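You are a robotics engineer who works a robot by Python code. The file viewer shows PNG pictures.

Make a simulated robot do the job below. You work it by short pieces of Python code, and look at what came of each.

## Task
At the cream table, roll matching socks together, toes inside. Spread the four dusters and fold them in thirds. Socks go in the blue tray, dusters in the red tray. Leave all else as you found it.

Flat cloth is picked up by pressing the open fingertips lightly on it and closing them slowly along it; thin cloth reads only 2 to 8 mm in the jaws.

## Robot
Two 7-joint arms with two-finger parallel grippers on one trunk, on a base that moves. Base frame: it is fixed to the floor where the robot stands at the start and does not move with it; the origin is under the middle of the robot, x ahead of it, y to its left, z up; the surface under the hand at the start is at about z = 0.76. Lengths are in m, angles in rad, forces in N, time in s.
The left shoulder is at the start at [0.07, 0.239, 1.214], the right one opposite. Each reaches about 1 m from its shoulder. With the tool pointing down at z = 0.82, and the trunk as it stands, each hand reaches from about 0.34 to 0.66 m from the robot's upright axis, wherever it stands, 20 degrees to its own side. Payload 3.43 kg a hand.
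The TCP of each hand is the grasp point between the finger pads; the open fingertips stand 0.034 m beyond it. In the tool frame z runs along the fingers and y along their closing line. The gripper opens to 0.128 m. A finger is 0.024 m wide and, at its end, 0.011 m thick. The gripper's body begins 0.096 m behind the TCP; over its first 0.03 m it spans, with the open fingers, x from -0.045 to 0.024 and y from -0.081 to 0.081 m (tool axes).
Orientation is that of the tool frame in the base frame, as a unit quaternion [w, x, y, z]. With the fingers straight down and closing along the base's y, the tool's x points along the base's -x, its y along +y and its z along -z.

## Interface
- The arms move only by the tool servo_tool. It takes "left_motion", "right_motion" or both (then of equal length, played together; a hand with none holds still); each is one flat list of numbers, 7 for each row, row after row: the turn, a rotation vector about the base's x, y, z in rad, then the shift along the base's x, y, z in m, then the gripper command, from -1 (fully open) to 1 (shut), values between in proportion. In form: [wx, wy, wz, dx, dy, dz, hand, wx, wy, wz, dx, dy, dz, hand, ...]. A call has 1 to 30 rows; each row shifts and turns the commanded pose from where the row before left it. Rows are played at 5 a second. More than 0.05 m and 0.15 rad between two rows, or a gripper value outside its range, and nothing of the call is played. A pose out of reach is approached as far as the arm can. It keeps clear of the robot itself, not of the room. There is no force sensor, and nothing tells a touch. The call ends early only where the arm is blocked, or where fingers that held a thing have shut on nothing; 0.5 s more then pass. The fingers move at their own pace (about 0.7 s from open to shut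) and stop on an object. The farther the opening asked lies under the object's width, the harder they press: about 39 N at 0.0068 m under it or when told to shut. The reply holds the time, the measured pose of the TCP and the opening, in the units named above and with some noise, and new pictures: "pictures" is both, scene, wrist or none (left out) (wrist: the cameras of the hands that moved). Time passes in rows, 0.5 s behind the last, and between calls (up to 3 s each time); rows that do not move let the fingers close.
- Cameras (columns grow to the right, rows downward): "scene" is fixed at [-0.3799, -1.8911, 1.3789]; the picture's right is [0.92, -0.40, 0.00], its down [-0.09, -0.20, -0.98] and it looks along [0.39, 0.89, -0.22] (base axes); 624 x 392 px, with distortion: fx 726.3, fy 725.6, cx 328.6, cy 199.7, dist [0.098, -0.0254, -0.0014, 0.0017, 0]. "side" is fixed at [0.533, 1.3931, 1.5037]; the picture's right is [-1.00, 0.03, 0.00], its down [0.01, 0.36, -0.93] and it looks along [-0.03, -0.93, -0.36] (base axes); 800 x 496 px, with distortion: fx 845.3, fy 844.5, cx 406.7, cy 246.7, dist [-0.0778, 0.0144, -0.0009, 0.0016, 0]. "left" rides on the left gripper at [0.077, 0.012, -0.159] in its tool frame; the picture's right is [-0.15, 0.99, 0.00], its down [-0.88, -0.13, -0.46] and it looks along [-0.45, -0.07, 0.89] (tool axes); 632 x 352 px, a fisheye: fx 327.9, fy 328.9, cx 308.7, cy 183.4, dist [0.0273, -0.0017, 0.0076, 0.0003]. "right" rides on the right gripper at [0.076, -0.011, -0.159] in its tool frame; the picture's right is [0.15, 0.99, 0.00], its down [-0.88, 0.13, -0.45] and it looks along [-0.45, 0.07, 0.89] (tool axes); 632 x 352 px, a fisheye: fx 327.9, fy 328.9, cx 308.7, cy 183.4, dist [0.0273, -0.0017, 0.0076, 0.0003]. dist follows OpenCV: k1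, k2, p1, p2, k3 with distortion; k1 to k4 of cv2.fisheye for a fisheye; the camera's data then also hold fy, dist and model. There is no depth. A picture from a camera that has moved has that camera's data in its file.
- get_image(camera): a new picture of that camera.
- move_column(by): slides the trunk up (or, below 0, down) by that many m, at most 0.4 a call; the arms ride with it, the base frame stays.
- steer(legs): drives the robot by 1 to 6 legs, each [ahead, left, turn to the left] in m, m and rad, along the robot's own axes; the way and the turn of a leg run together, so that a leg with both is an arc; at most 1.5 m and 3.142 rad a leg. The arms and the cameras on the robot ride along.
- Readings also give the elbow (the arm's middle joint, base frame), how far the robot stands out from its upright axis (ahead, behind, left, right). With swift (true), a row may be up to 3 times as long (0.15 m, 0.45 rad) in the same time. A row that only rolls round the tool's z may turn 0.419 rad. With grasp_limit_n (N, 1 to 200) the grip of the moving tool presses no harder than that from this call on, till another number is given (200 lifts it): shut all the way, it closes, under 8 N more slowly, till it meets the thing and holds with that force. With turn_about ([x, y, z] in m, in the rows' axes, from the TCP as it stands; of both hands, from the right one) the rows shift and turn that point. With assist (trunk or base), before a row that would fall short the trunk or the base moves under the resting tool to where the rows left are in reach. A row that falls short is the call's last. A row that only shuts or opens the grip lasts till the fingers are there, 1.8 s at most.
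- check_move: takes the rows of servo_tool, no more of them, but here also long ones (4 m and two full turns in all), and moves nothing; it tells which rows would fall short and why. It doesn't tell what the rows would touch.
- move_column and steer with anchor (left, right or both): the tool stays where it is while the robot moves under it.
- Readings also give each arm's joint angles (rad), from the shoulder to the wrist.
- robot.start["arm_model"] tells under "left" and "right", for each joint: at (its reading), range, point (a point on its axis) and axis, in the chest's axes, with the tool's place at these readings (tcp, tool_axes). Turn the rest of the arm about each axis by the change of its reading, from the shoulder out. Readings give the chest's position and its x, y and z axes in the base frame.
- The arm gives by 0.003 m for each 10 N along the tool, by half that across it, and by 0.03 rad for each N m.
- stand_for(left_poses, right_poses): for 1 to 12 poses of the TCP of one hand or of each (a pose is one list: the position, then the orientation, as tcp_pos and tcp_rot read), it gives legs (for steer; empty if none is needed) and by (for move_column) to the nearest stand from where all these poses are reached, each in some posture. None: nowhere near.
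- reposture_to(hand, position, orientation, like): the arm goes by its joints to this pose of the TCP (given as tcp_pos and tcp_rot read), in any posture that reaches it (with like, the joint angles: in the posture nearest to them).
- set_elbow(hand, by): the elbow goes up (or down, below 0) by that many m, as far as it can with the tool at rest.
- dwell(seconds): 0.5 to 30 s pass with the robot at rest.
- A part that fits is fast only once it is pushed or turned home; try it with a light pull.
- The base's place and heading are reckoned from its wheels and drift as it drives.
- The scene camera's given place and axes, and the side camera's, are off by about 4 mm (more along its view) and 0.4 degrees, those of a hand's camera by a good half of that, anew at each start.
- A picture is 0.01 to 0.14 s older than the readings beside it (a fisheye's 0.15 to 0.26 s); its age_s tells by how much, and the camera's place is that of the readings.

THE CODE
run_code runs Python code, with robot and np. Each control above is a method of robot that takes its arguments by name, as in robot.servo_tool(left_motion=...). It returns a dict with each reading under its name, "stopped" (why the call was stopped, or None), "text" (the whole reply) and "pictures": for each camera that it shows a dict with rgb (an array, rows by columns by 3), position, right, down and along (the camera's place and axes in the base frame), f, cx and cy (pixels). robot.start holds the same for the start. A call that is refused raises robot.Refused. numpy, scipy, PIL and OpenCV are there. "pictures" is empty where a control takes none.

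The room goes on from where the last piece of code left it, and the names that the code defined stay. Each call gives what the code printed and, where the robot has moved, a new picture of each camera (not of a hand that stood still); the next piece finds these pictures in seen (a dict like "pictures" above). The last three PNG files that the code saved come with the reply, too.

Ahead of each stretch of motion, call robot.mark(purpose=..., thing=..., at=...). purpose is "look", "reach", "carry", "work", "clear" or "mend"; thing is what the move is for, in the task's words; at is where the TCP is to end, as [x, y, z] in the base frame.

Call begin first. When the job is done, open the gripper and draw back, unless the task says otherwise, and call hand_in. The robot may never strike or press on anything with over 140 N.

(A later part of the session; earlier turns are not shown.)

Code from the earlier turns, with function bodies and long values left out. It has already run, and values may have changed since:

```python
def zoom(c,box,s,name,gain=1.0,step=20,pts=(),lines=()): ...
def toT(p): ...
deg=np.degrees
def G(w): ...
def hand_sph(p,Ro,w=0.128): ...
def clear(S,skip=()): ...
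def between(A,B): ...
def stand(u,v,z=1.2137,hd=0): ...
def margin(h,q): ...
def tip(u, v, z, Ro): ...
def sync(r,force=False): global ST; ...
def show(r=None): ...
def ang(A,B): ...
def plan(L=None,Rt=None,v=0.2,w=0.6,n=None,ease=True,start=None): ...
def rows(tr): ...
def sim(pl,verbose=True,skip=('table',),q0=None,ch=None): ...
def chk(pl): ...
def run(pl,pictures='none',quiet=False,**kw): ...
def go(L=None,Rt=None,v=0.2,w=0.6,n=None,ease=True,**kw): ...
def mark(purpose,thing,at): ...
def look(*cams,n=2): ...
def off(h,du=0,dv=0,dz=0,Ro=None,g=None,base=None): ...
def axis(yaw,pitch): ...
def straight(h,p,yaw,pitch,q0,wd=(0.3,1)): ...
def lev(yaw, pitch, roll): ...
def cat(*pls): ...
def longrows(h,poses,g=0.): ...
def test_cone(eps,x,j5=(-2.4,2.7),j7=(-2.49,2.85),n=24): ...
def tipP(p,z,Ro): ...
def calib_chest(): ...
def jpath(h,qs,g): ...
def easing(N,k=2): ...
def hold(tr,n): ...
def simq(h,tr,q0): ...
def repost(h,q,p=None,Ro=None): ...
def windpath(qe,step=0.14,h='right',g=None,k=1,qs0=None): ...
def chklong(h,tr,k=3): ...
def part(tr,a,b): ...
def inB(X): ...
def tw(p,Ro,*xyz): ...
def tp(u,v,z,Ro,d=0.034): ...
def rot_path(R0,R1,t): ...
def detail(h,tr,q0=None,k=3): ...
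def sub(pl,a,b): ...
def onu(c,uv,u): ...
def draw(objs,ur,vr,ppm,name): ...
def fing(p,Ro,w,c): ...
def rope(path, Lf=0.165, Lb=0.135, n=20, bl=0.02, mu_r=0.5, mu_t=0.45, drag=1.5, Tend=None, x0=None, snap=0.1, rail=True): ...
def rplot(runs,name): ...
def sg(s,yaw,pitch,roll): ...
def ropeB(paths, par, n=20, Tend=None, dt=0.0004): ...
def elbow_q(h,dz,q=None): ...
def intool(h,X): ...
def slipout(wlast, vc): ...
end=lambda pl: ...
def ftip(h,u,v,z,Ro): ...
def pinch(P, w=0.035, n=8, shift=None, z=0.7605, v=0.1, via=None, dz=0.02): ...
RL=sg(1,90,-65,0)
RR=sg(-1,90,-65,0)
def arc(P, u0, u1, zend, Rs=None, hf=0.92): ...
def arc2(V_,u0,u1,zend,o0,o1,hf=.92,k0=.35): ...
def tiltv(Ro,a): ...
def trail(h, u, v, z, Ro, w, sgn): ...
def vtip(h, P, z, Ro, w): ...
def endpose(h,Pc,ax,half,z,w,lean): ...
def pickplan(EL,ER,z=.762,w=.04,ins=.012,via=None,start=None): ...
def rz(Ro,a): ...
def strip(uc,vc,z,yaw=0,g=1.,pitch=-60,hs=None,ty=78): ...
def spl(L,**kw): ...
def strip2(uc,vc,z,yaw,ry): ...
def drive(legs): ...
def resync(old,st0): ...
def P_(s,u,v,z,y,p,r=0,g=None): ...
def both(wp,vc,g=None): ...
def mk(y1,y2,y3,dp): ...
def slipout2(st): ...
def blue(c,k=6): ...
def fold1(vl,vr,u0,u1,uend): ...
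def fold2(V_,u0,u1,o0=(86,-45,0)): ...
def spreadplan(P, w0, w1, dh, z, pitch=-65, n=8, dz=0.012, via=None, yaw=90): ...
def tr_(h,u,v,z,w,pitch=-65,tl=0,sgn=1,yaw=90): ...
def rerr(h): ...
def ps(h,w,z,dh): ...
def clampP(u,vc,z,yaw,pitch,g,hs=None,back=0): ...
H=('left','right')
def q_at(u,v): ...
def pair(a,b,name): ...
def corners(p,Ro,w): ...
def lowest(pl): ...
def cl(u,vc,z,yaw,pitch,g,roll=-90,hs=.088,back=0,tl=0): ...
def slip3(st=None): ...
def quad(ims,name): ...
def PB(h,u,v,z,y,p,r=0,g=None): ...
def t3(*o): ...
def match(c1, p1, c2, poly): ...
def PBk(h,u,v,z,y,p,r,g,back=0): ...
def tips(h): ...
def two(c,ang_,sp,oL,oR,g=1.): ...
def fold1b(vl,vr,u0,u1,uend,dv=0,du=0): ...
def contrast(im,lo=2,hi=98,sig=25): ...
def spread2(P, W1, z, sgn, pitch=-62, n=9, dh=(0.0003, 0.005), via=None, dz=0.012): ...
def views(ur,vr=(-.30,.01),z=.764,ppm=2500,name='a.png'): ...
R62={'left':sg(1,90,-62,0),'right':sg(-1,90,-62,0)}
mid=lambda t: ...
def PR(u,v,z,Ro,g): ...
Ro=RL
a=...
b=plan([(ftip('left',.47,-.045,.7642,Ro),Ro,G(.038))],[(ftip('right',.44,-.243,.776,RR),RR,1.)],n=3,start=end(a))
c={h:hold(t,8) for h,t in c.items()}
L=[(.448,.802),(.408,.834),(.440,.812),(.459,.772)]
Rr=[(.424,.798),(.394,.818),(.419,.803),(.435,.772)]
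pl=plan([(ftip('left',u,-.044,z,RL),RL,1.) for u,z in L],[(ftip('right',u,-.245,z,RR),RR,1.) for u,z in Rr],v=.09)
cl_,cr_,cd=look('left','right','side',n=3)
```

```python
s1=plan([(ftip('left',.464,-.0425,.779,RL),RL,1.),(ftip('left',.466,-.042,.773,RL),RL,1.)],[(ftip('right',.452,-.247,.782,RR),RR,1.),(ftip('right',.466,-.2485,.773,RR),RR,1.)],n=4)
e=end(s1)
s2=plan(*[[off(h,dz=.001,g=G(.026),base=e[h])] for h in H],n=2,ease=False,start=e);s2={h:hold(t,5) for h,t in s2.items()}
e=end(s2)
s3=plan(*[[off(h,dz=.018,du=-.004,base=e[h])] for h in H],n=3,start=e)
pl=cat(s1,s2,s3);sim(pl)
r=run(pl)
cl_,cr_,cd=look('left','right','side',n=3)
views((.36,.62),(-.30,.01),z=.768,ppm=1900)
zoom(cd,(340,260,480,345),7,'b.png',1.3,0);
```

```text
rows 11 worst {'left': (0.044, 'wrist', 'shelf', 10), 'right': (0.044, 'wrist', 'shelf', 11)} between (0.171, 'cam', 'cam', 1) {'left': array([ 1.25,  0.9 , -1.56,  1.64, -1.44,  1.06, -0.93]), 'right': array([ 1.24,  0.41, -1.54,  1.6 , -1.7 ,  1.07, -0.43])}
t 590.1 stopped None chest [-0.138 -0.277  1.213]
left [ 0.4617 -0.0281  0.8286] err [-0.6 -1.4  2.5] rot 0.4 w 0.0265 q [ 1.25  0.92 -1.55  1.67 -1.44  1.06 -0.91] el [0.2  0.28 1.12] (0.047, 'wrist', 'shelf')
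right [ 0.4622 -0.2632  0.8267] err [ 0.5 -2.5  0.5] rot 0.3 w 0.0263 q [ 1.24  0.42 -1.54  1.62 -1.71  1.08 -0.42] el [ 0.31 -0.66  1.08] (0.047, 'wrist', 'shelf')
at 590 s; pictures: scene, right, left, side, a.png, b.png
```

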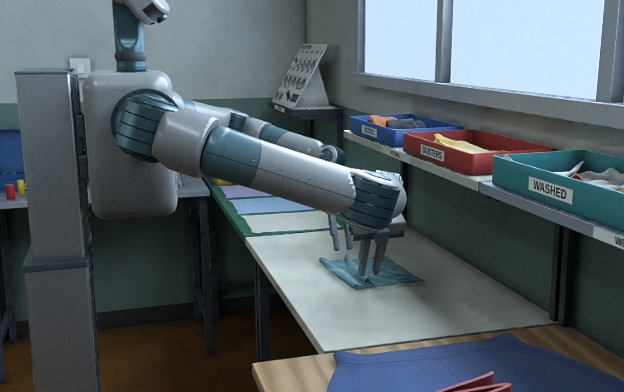

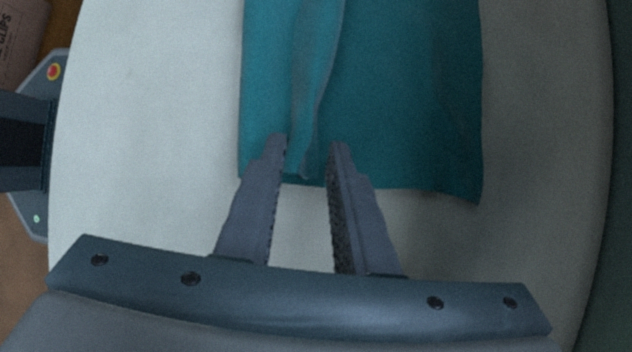

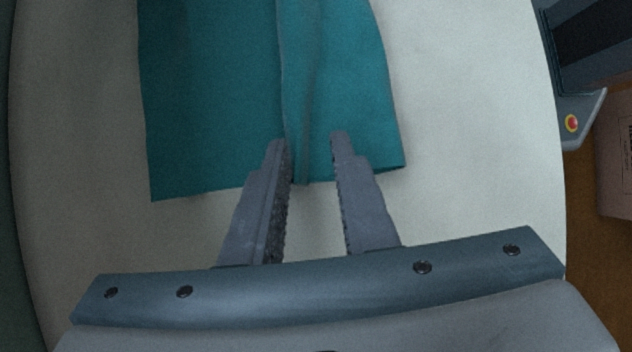

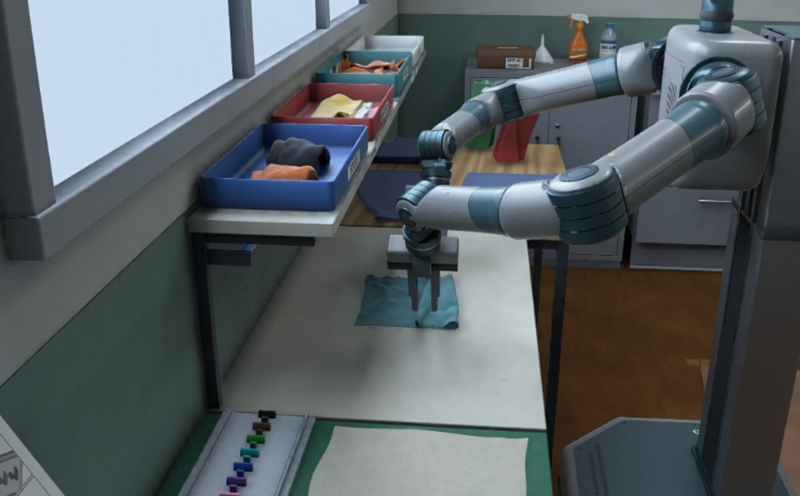

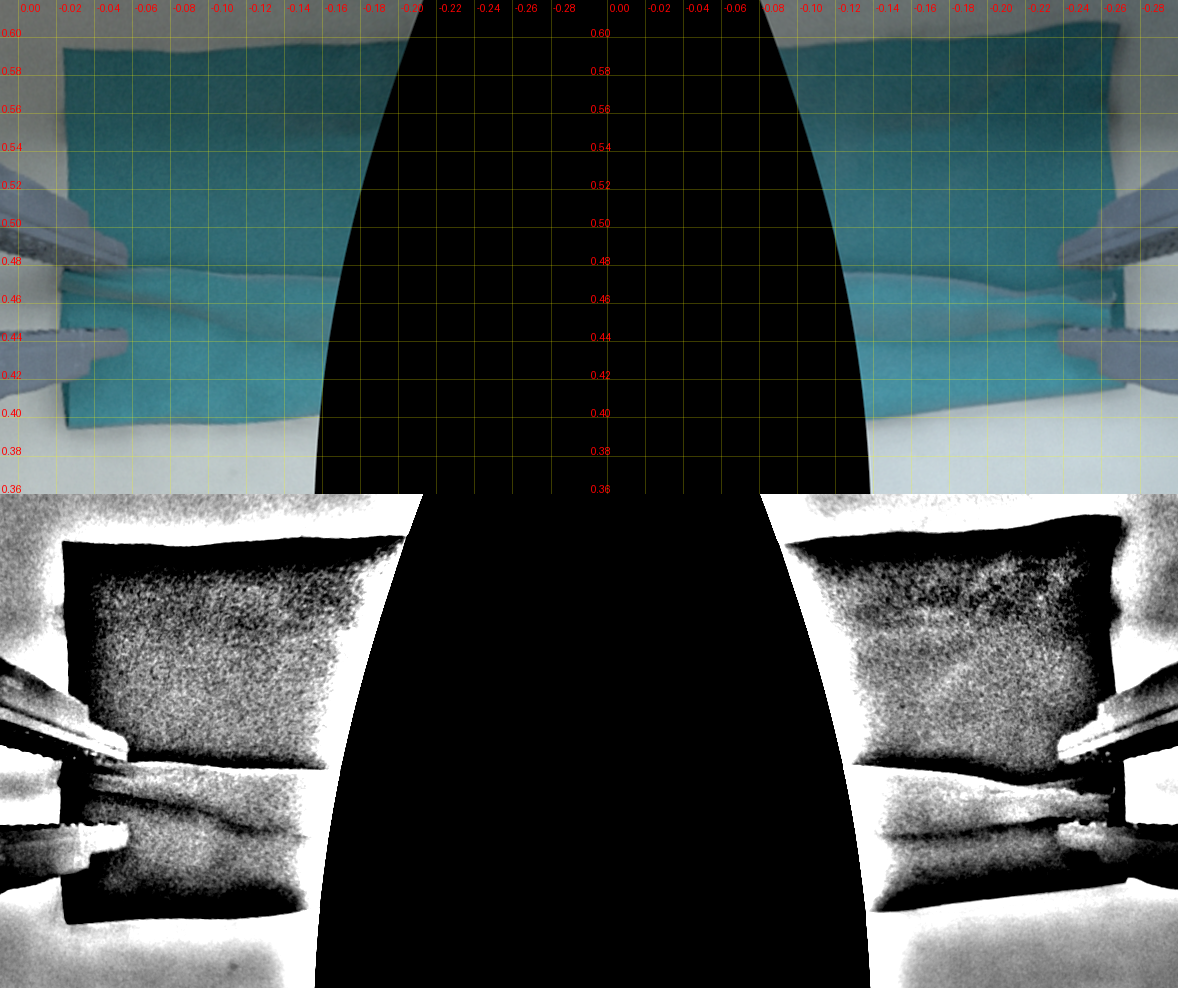

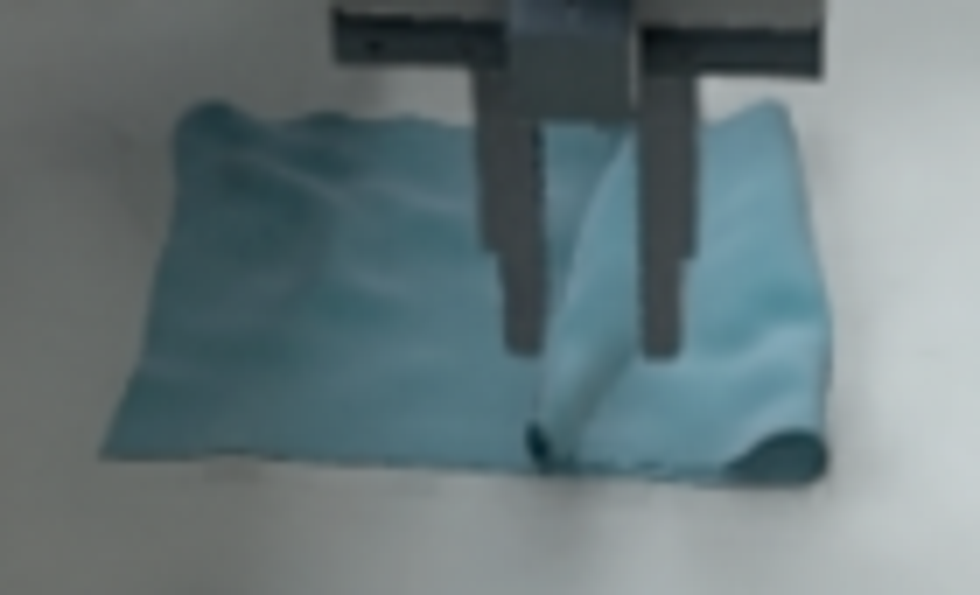

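```python
P={'left':(.436,-.054),'right':(.427,-.238)}
a,b,c=spread2(P,{'left':.067,'right':.073},.7608,-1,pitch=-62,dz=.024,n=10)
pl=cat(a,b,c);sim(pl);print(lowest(pl))
mark('work','teal duster',pl['left'][0][-1])
r=run(pl)
cl_,cr_,cd=look('left','right','side',n=3)
views((.36,.62),(-.30,.01),z=.766,ppm=1900)
zoom(cd,(340,260,480,345),7,'b.png',1.3,0);
```

```text
rows 16 worst {'left': (0.052, 'wrist', 'shelf', 1), 'right': (0.055, 'wrist', 'shelf', 1)} between (0.174, 'cam', 'cam', 1) {'left': array([ 1.18,  0.9 , -1.54,  1.63, -1.46,  0.95, -0.98]), 'right': array([ 1.18,  0.41, -1.55,  1.6 , -1.79,  0.97, -0.44])}
{'left': [0.79, 0.788, 0.785, 0.783, 0.777, 0.765, 0.759, 0.759, 0.759, 0.759, 0.759, 0.759, 0.759, 0.759, 0.759, 0.759, 0.759], 'right': [0.79, 0.788, 0.785, 0.783, 0.777, 0.765, 0.759, 0.759, 0.759, 0.759, 0.759, 0.759, 0.759, 0.759, 0.759, 0.759, 0.759]}
t 593.8 stopped None chest [-0.139 -0.277  1.214]
left [ 0.4662 -0.0381  0.8005] err [-1.6 -1.   3.1] rot 0.2 w 0.0668 q [ 1.18  0.91 -1.55  1.65 -1.46  0.94 -0.97] el [0.2  0.28 1.11] (0.066, 'wrist', 'shelf')
right [ 0.4613 -0.2536  0.8006] err [-0.1 -1.9  3.1] rot 0.4 w 0.0728 q [ 1.18  0.42 -1.54  1.62 -1.79  0.99 -0.43] el [ 0.3  -0.66  1.06] (0.068, 'wrist', 'shelf')
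at 594 s; pictures: scene, right, left, side, a.png, b.png
```

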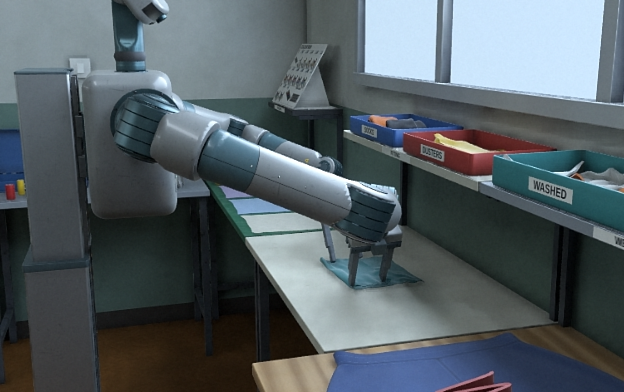

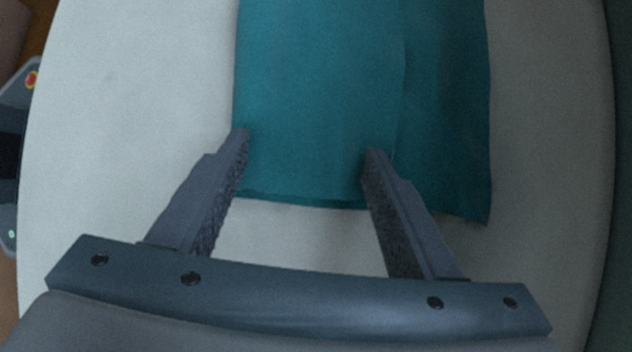

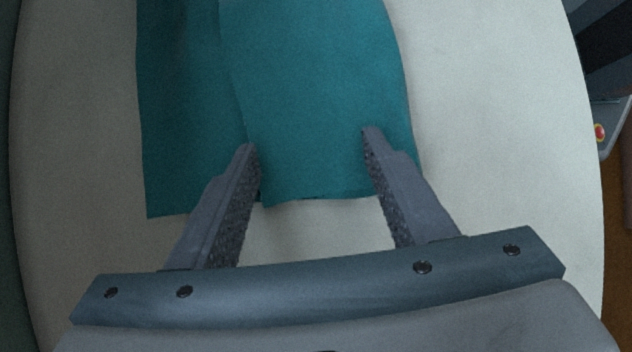

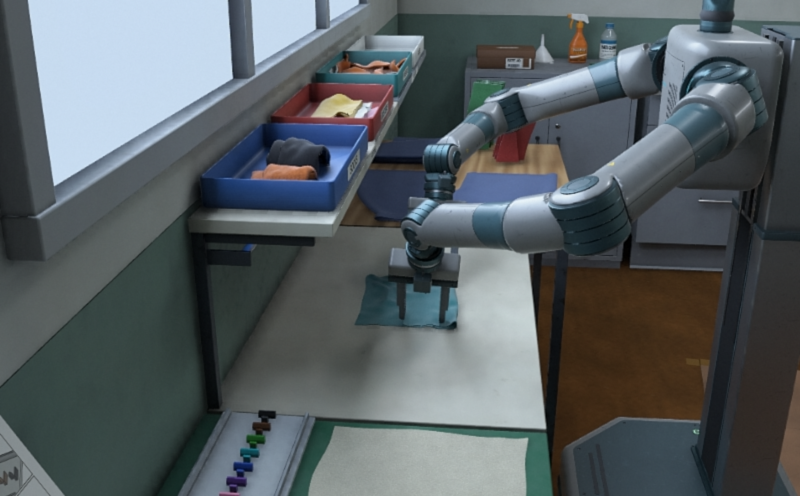

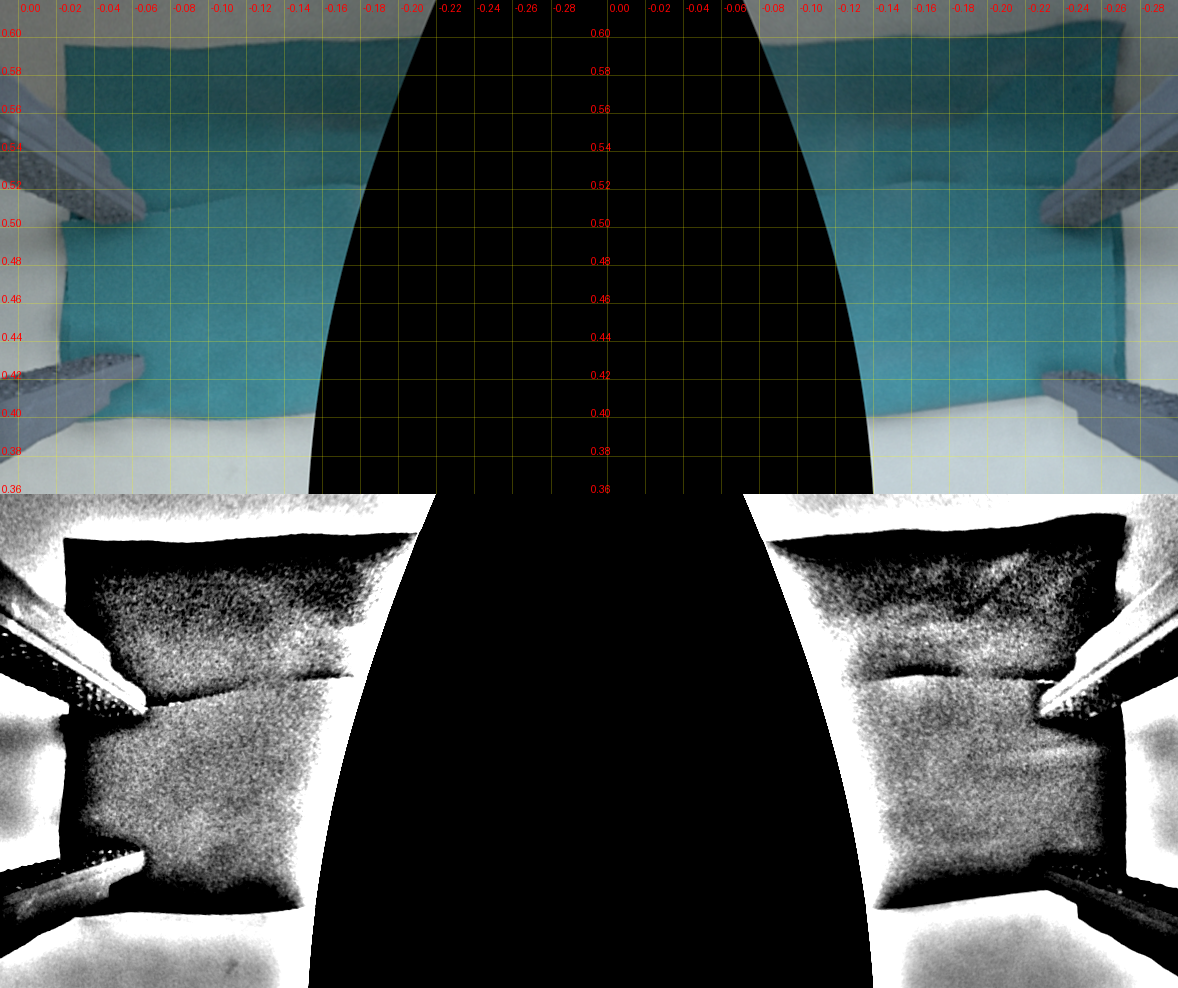

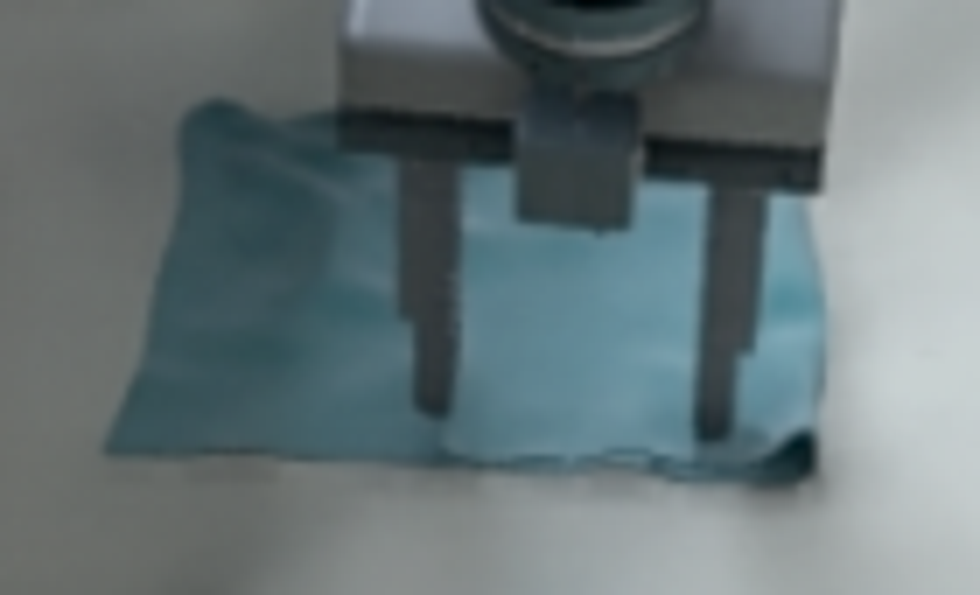

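```python
PF={'left':(.517,-.072,.0016),'right':(.528,-.218,.001)}
def pp(h,w,z): return tr_(h,PF[h][0],PF[h][1],z,w,-62,deg(np.arctan2(PF[h][2],w+.011)),1)
a=plan(*[[off(h,dz=.009),pp(h,.075,.771)] for h in H],v=.08)
b=plan(*[[pp(h,.075,.7600)] for h in H],n=3,start=end(a))
c={}
for h in H:
    x=[pp(h,.075+.027*t,.7600) for t in np.linspace(0,1,7)]
    c[h]=tuple(np.array([y[k] for y in x]) for k in range(3))
pl=cat(a,b,c);sim(pl);print(lowest(pl))
for h in H:
    C=toT(corners(pl[h][0][-1],pl[h][1][-1],.102));print(C[np.argsort(C[:,2])[:4]].round(4))
```

```text
rows 13 worst {'left': (0.034, 'wrist', 'shelf', 4), 'right': (0.027, 'wrist', 'shelf', 4)} between (0.136, 'cam', 'cam', 4) {'left': array([ 1.19,  0.84, -1.56,  1.58, -1.41,  1.  , -0.97]), 'right': array([ 1.18,  0.34, -1.52,  1.46, -1.68,  1.01, -0.53])}
{'left': [0.759, 0.768, 0.769, 0.77, 0.769, 0.766, 0.761, 0.758, 0.758, 0.758, 0.758, 0.758, 0.758, 0.758], 'right': [0.759, 0.768, 0.769, 0.77, 0.769, 0.766, 0.761, 0.758, 0.758, 0.758, 0.758, 0.758, 0.758, 0.758]}
[[ 0.5316  0.0072  0.7582]
 [ 0.5207  0.0058  0.7584]
 [ 0.4195 -0.0072  0.7598]
 [ 0.4086 -0.0086  0.76  ]]
[[ 0.5631 -0.1561  0.7583]
 [ 0.5521 -0.1575  0.7584]
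 [ 0.451  -0.1705  0.7593]
 [ 0.4401 -0.1719  0.7594]]
at 594 s; pictures: none, as the robot has not moved
```

```python
r=run(pl)
cl_,cr_,cd=look('left','right','side',n=3)
views((.36,.62),(-.30,.01),z=.765,ppm=1900)
zoom(cd,(340,260,480,345),7,'b.png',1.3,0);
```

```text
t 596.7 stopped None chest [-0.138 -0.277  1.214]
left [ 0.4659 -0.0559  0.7977] err [-0.9 -0.8  3. ] rot 0.6 w 0.1019 q [ 1.19  0.86 -1.55  1.61 -1.44  1.   -0.94] el [0.21 0.26 1.1 ] (0.055, 'wrist', 'shelf')
right [ 0.4793 -0.2333  0.7982] err [ 2.4 -1.5  3.7] rot 0.7 w 0.1022 q [ 1.2   0.35 -1.54  1.48 -1.69  1.   -0.49] el [ 0.31 -0.63  1.06] (0.045, 'wrist', 'shelf')
at 597 s; pictures: scene, right, left, side, a.png, b.png
```

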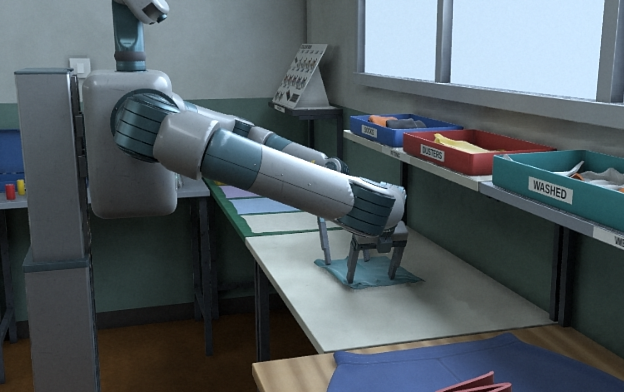

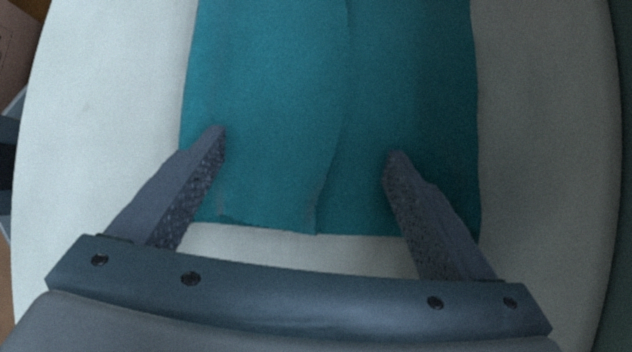

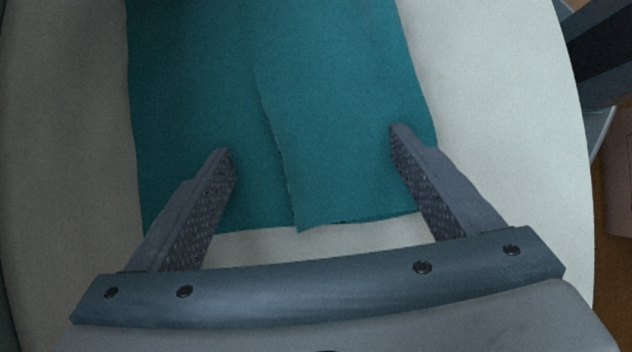

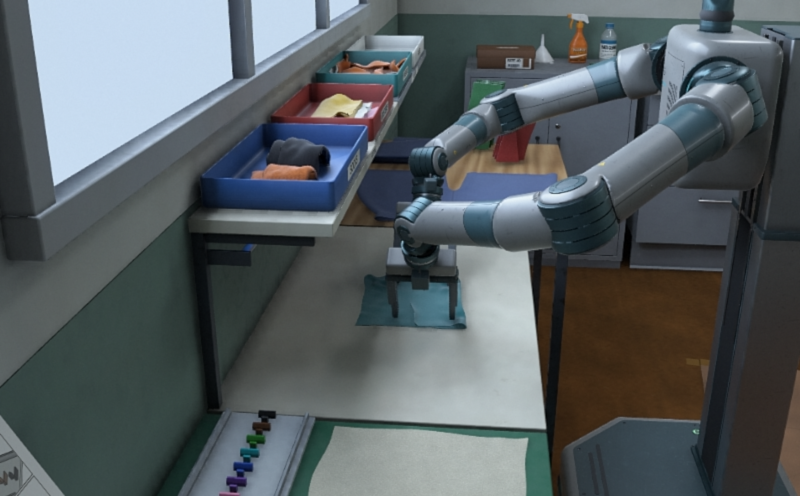

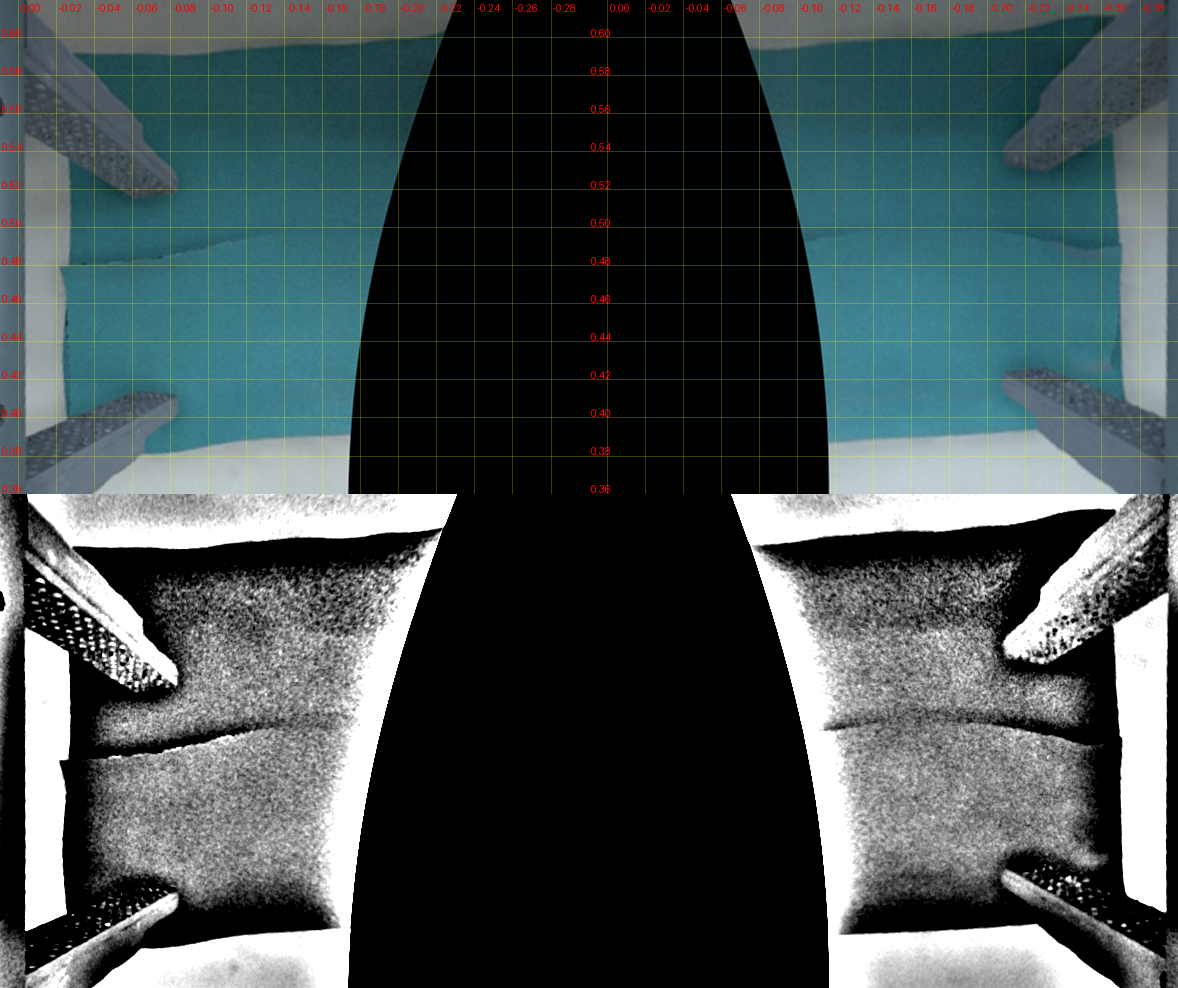

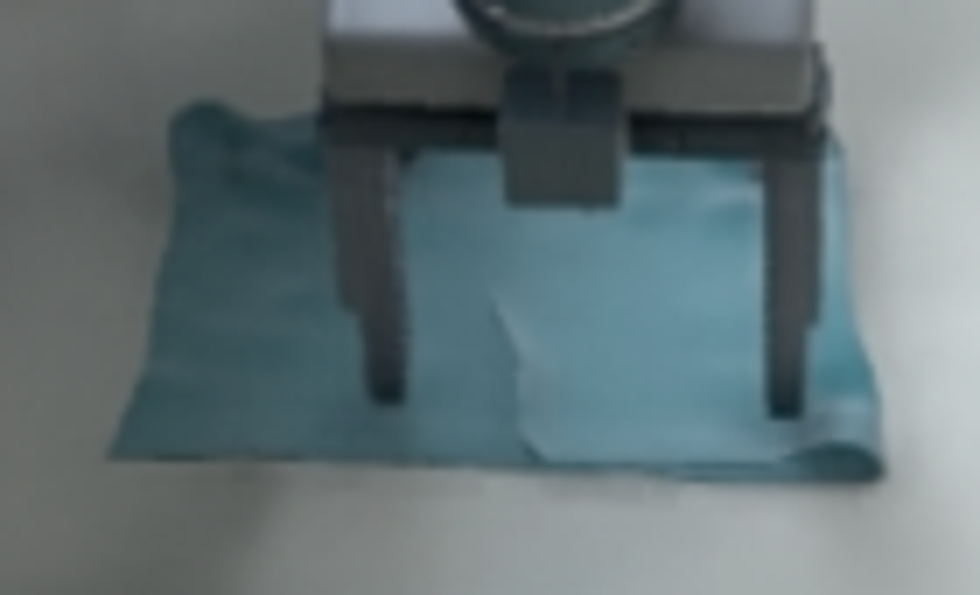

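```python
a=plan([off('left',du=-.086,dz=.0005)],[off('right',du=-.099,dz=.0007)],v=.08)
e=end(a)
b=plan([off('left',dz=.014,base=e['left']),(ftip('left',.435,-.06,.794,R62['left']),R62['left'],G(.06)),(ftip('left',.478,-.047,.792,R62['left']),R62['left'],G(.033))],
       [off('right',dz=.014,base=e['right']),(ftip('right',.435,-.232,.794,R62['right']),R62['right'],G(.06)),(ftip('right',.48,-.246,.792,R62['right']),R62['right'],G(.033))],v=.11,start=e)
pl=cat(a,b);sim(pl);print(lowest(pl))
mark('work','teal duster',pl['left'][0][-1])
r=run(pl)
cl_,cr_,cd=look('left','right','side',n=3)
views((.27,.55),(-.30,.01),z=.763,ppm=1900)
zoom(cd,(370,255,530,345),6,'b.png',1.3,0);
```

```text
rows 15 worst {'left': (0.03, 'wrist', 'shelf', 15), 'right': (0.029, 'wrist', 'shelf', 15)} between (0.136, 'cam', 'cam', 1) {'left': array([ 1.22,  0.88, -1.52,  1.57, -1.38,  1.06, -1.01]), 'right': array([ 1.22,  0.41, -1.51,  1.53, -1.65,  1.04, -0.52])}
{'left': [0.758, 0.758, 0.758, 0.758, 0.758, 0.759, 0.759, 0.759, 0.759, 0.77, 0.781, 0.789, 0.792, 0.792, 0.791, 0.79], 'right': [0.758, 0.758, 0.758, 0.759, 0.759, 0.759, 0.759, 0.759, 0.759, 0.77, 0.781, 0.789, 0.792, 0.792, 0.791, 0.79]}
t 600.3 stopped None chest [-0.138 -0.277  1.214]
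left [ 0.477  -0.0313  0.8284] err [-1.3 -1.3  2.5] rot 0.2 w 0.0328 q [ 1.22  0.9  -1.51  1.6  -1.39  1.06 -0.99] el [0.21 0.27 1.12] (0.034, 'wrist', 'shelf')
right [ 0.4799 -0.2614  0.8273] err [ 0.2 -1.7  1.3] rot 0.4 w 0.0333 q [ 1.23  0.41 -1.53  1.55 -1.65  1.04 -0.5 ] el [ 0.31 -0.66  1.08] (0.031, 'wrist', 'shelf')
at 600 s; pictures: scene, right, left, side, a.png, b.png
```

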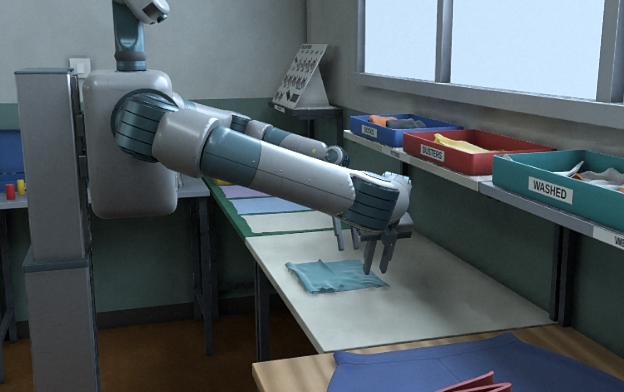

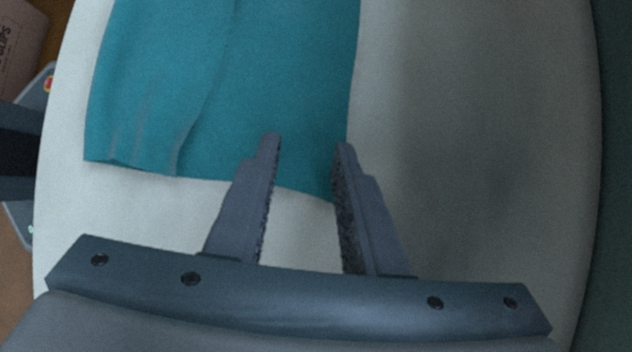

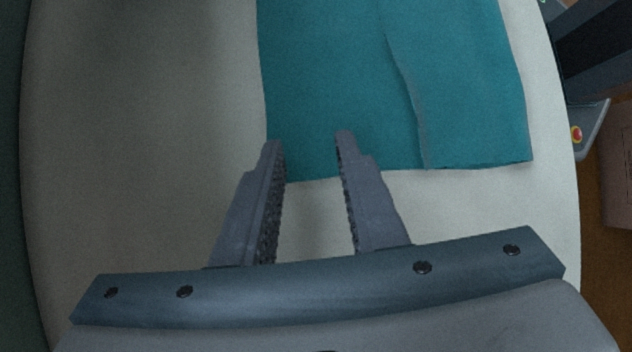

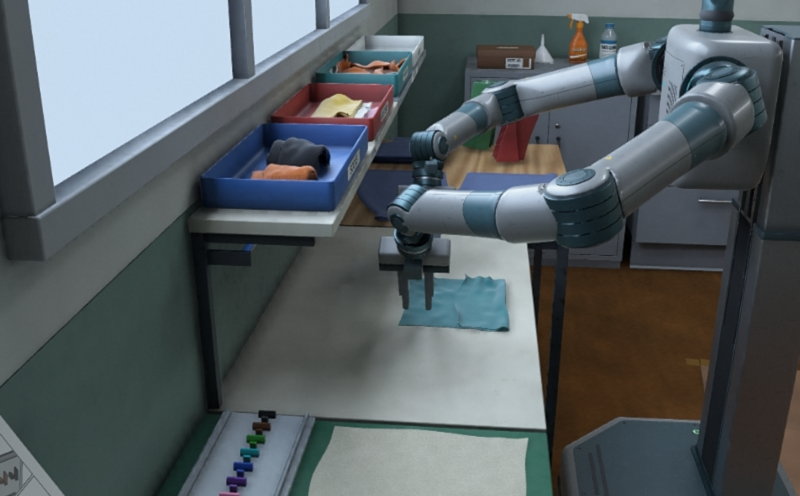

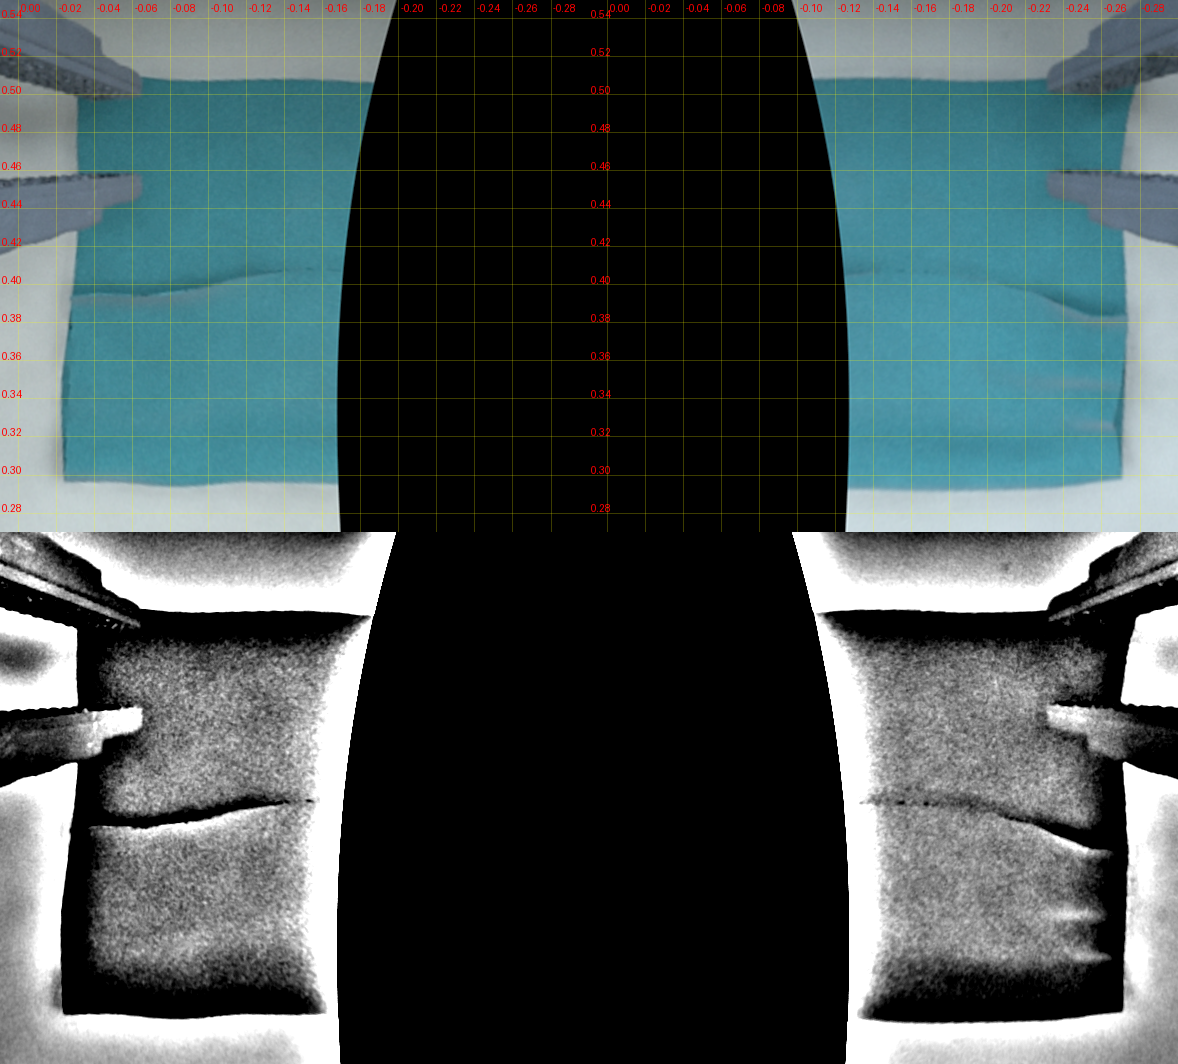

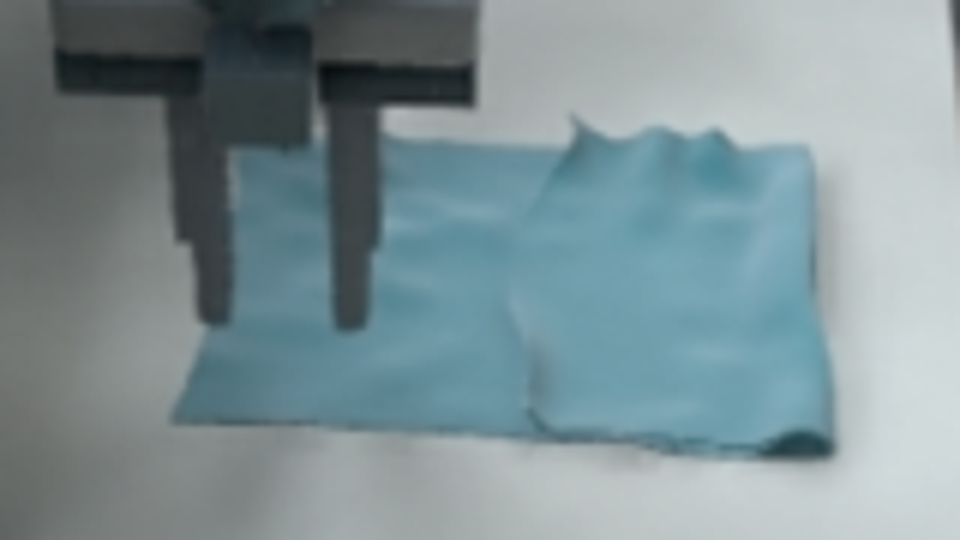

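```python
a,b,c=pinch({'left':(.486,-.054,R62['left']),'right':(.486,-.250,R62['right'])},w=.033,shift={h:(-.015,0) for h in H},dz=.012,z=.7602)
pl=cat(a,b,c);sim(pl)
mark('reach','teal duster',pl['left'][0][-1])
r=run(pl)
cl_,cr_,cd=look('left','right','side',n=3)
pair(zoom(cl_,(200,60,420,240),3.4,None,1.5,0),zoom(cr_,(200,60,420,240),3.4,None,1.5,0),'a.png')
zoom(cd,(370,255,530,345),6,'b.png',1.3,0);
```

```text
rows 15 worst {'left': (0.03, 'wrist', 'shelf', 1), 'right': (0.029, 'wrist', 'shelf', 1)} between (0.186, 'cam', 'cam', 2) {'left': array([ 1.17,  0.87, -1.53,  1.56, -1.41,  1.01, -1.01]), 'right': array([ 1.18,  0.41, -1.54,  1.53, -1.68,  0.99, -0.53])}
t 603.6 stopped None chest [-0.139 -0.277  1.214]
left [ 0.4703 -0.0382  0.7976] err [-1.  -1.1  3.5] rot 0.5 w 0.0026 q [ 1.19  0.88 -1.54  1.59 -1.4   0.99 -1.  ] el [0.21 0.27 1.1 ] (0.054, 'wrist', 'shelf')
right [ 0.4718 -0.2655  0.7981] err [ 1.1 -1.7  3.9] rot 0.7 w 0.0026 q [ 1.19  0.42 -1.54  1.56 -1.7   0.99 -0.5 ] el [ 0.3  -0.67  1.06] (0.053, 'wrist', 'shelf')
at 604 s; pictures: scene, right, left, side, a.png, b.png
```

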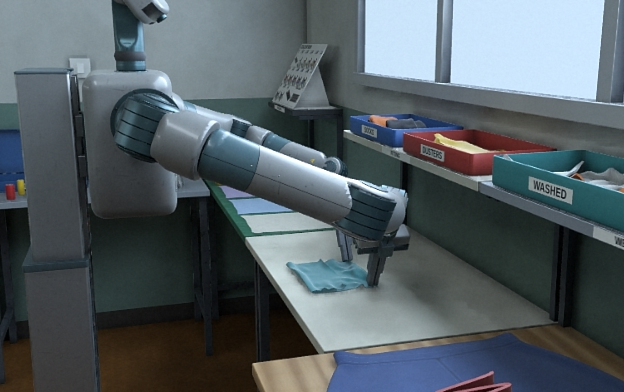

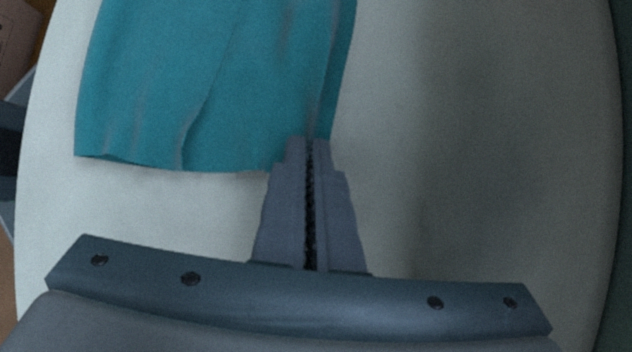

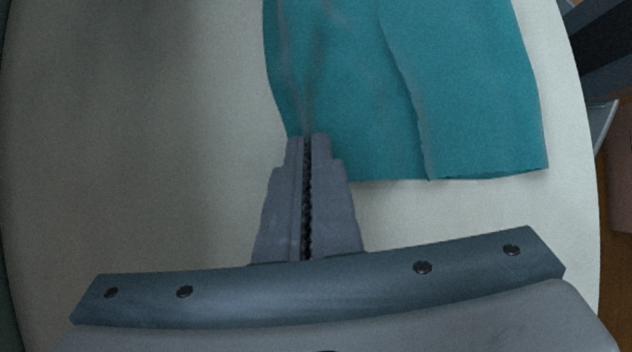

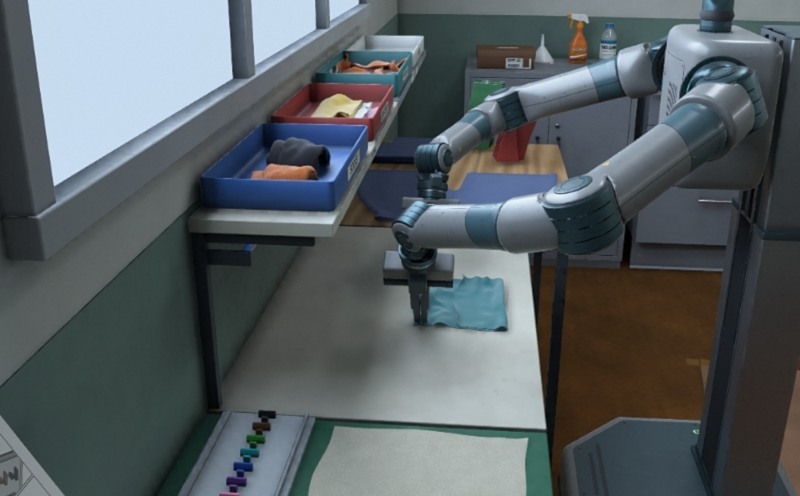

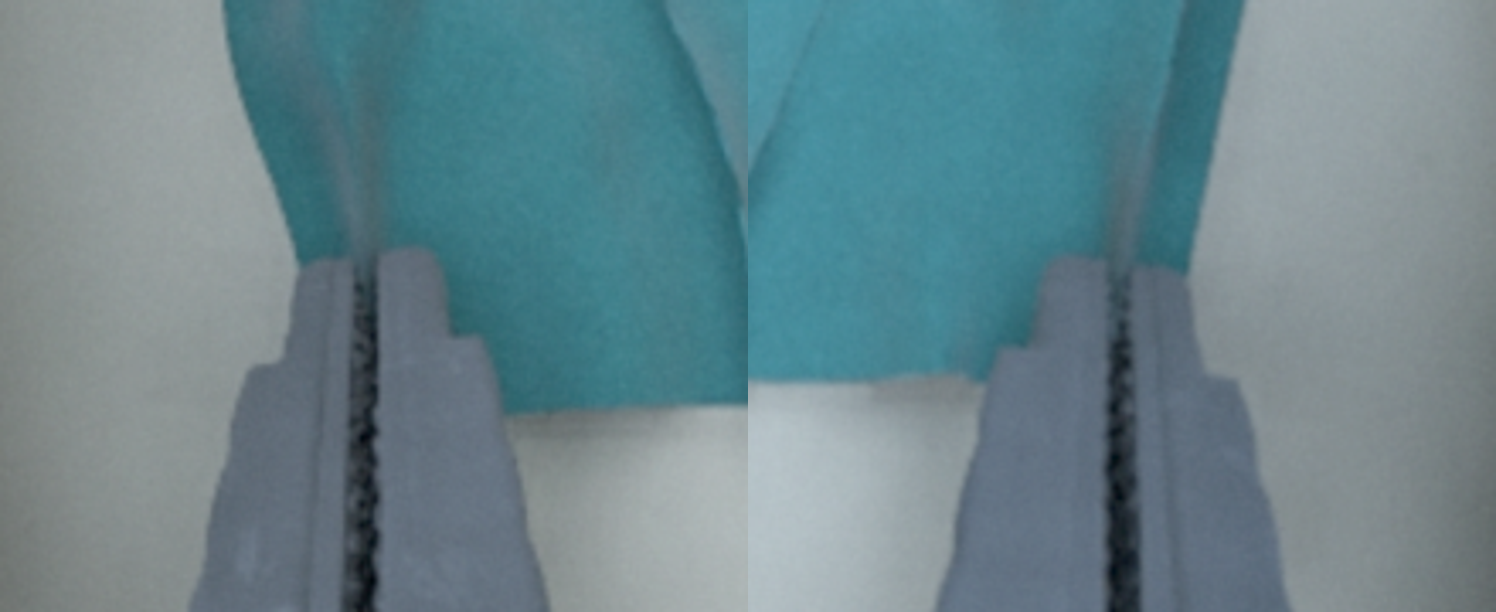

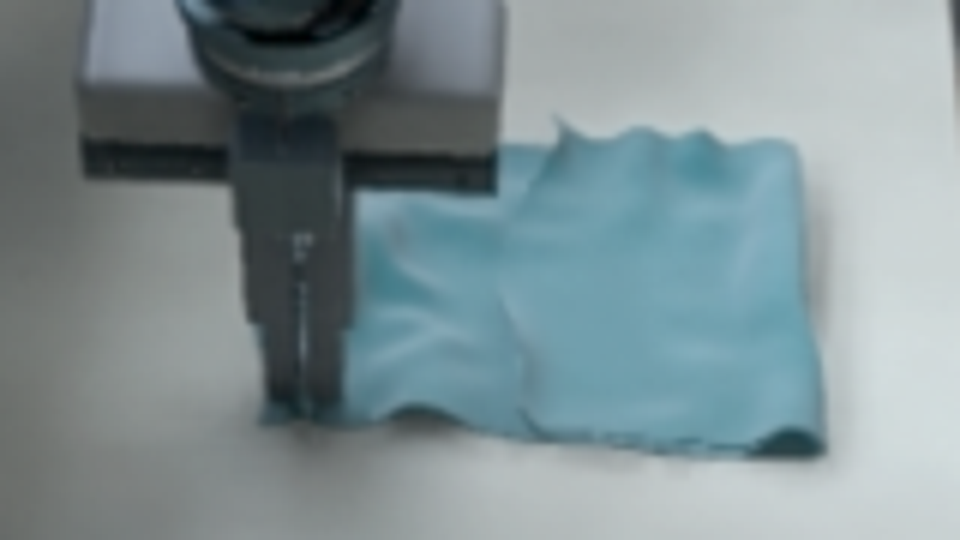

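```python
W=arc2({'left':(-.054,-.049),'right':(-.250,-.246)},.472,.353,.774,(90,-62,0),(90,-65,0),hf=.9)
pl=plan(W['left'],W['right'],v=.11);sim(pl)
mark('work','teal duster',pl['left'][0][-1])
r=run(pl)
cl_,cr_,cd=look('left','right','side',n=3)
views((.27,.46),(-.30,.01),z=.768,ppm=1900)
zoom(cd,(420,255,530,345),8,'b.png',1.3,0);
```

```text
rows 9 worst {'left': (0.048, 'wrist', 'shelf', 1), 'right': (0.048, 'wrist', 'shelf', 1)} between (0.164, 'cam', 'cam', 9) {'left': array([ 1.18,  1.06, -1.61,  1.99, -1.62,  0.95, -0.71]), 'right': array([ 1.17,  0.48, -1.61,  1.93, -1.93,  1.06, -0.12])}
t 606.0 stopped None chest [-0.139 -0.277  1.214]
left [ 0.3517 -0.0349  0.8105] err [-1.6 -1.3  2.4] rot 0.4 w 0.0026 q [ 1.18  1.07 -1.61  2.01 -1.64  0.95 -0.69] el [0.15 0.32 1.12] (0.159, 'wrist', 'shelf')
right [ 0.3532 -0.2603  0.8096] err [ 0.5 -2.2  1.4] rot 0.2 w 0.0026 q [ 1.18  0.49 -1.61  1.95 -1.94  1.06 -0.1 ] el [ 0.29 -0.69  1.06] (0.158, 'wrist', 'shelf')
at 606 s; pictures: scene, right, left, side, a.png, b.png
```

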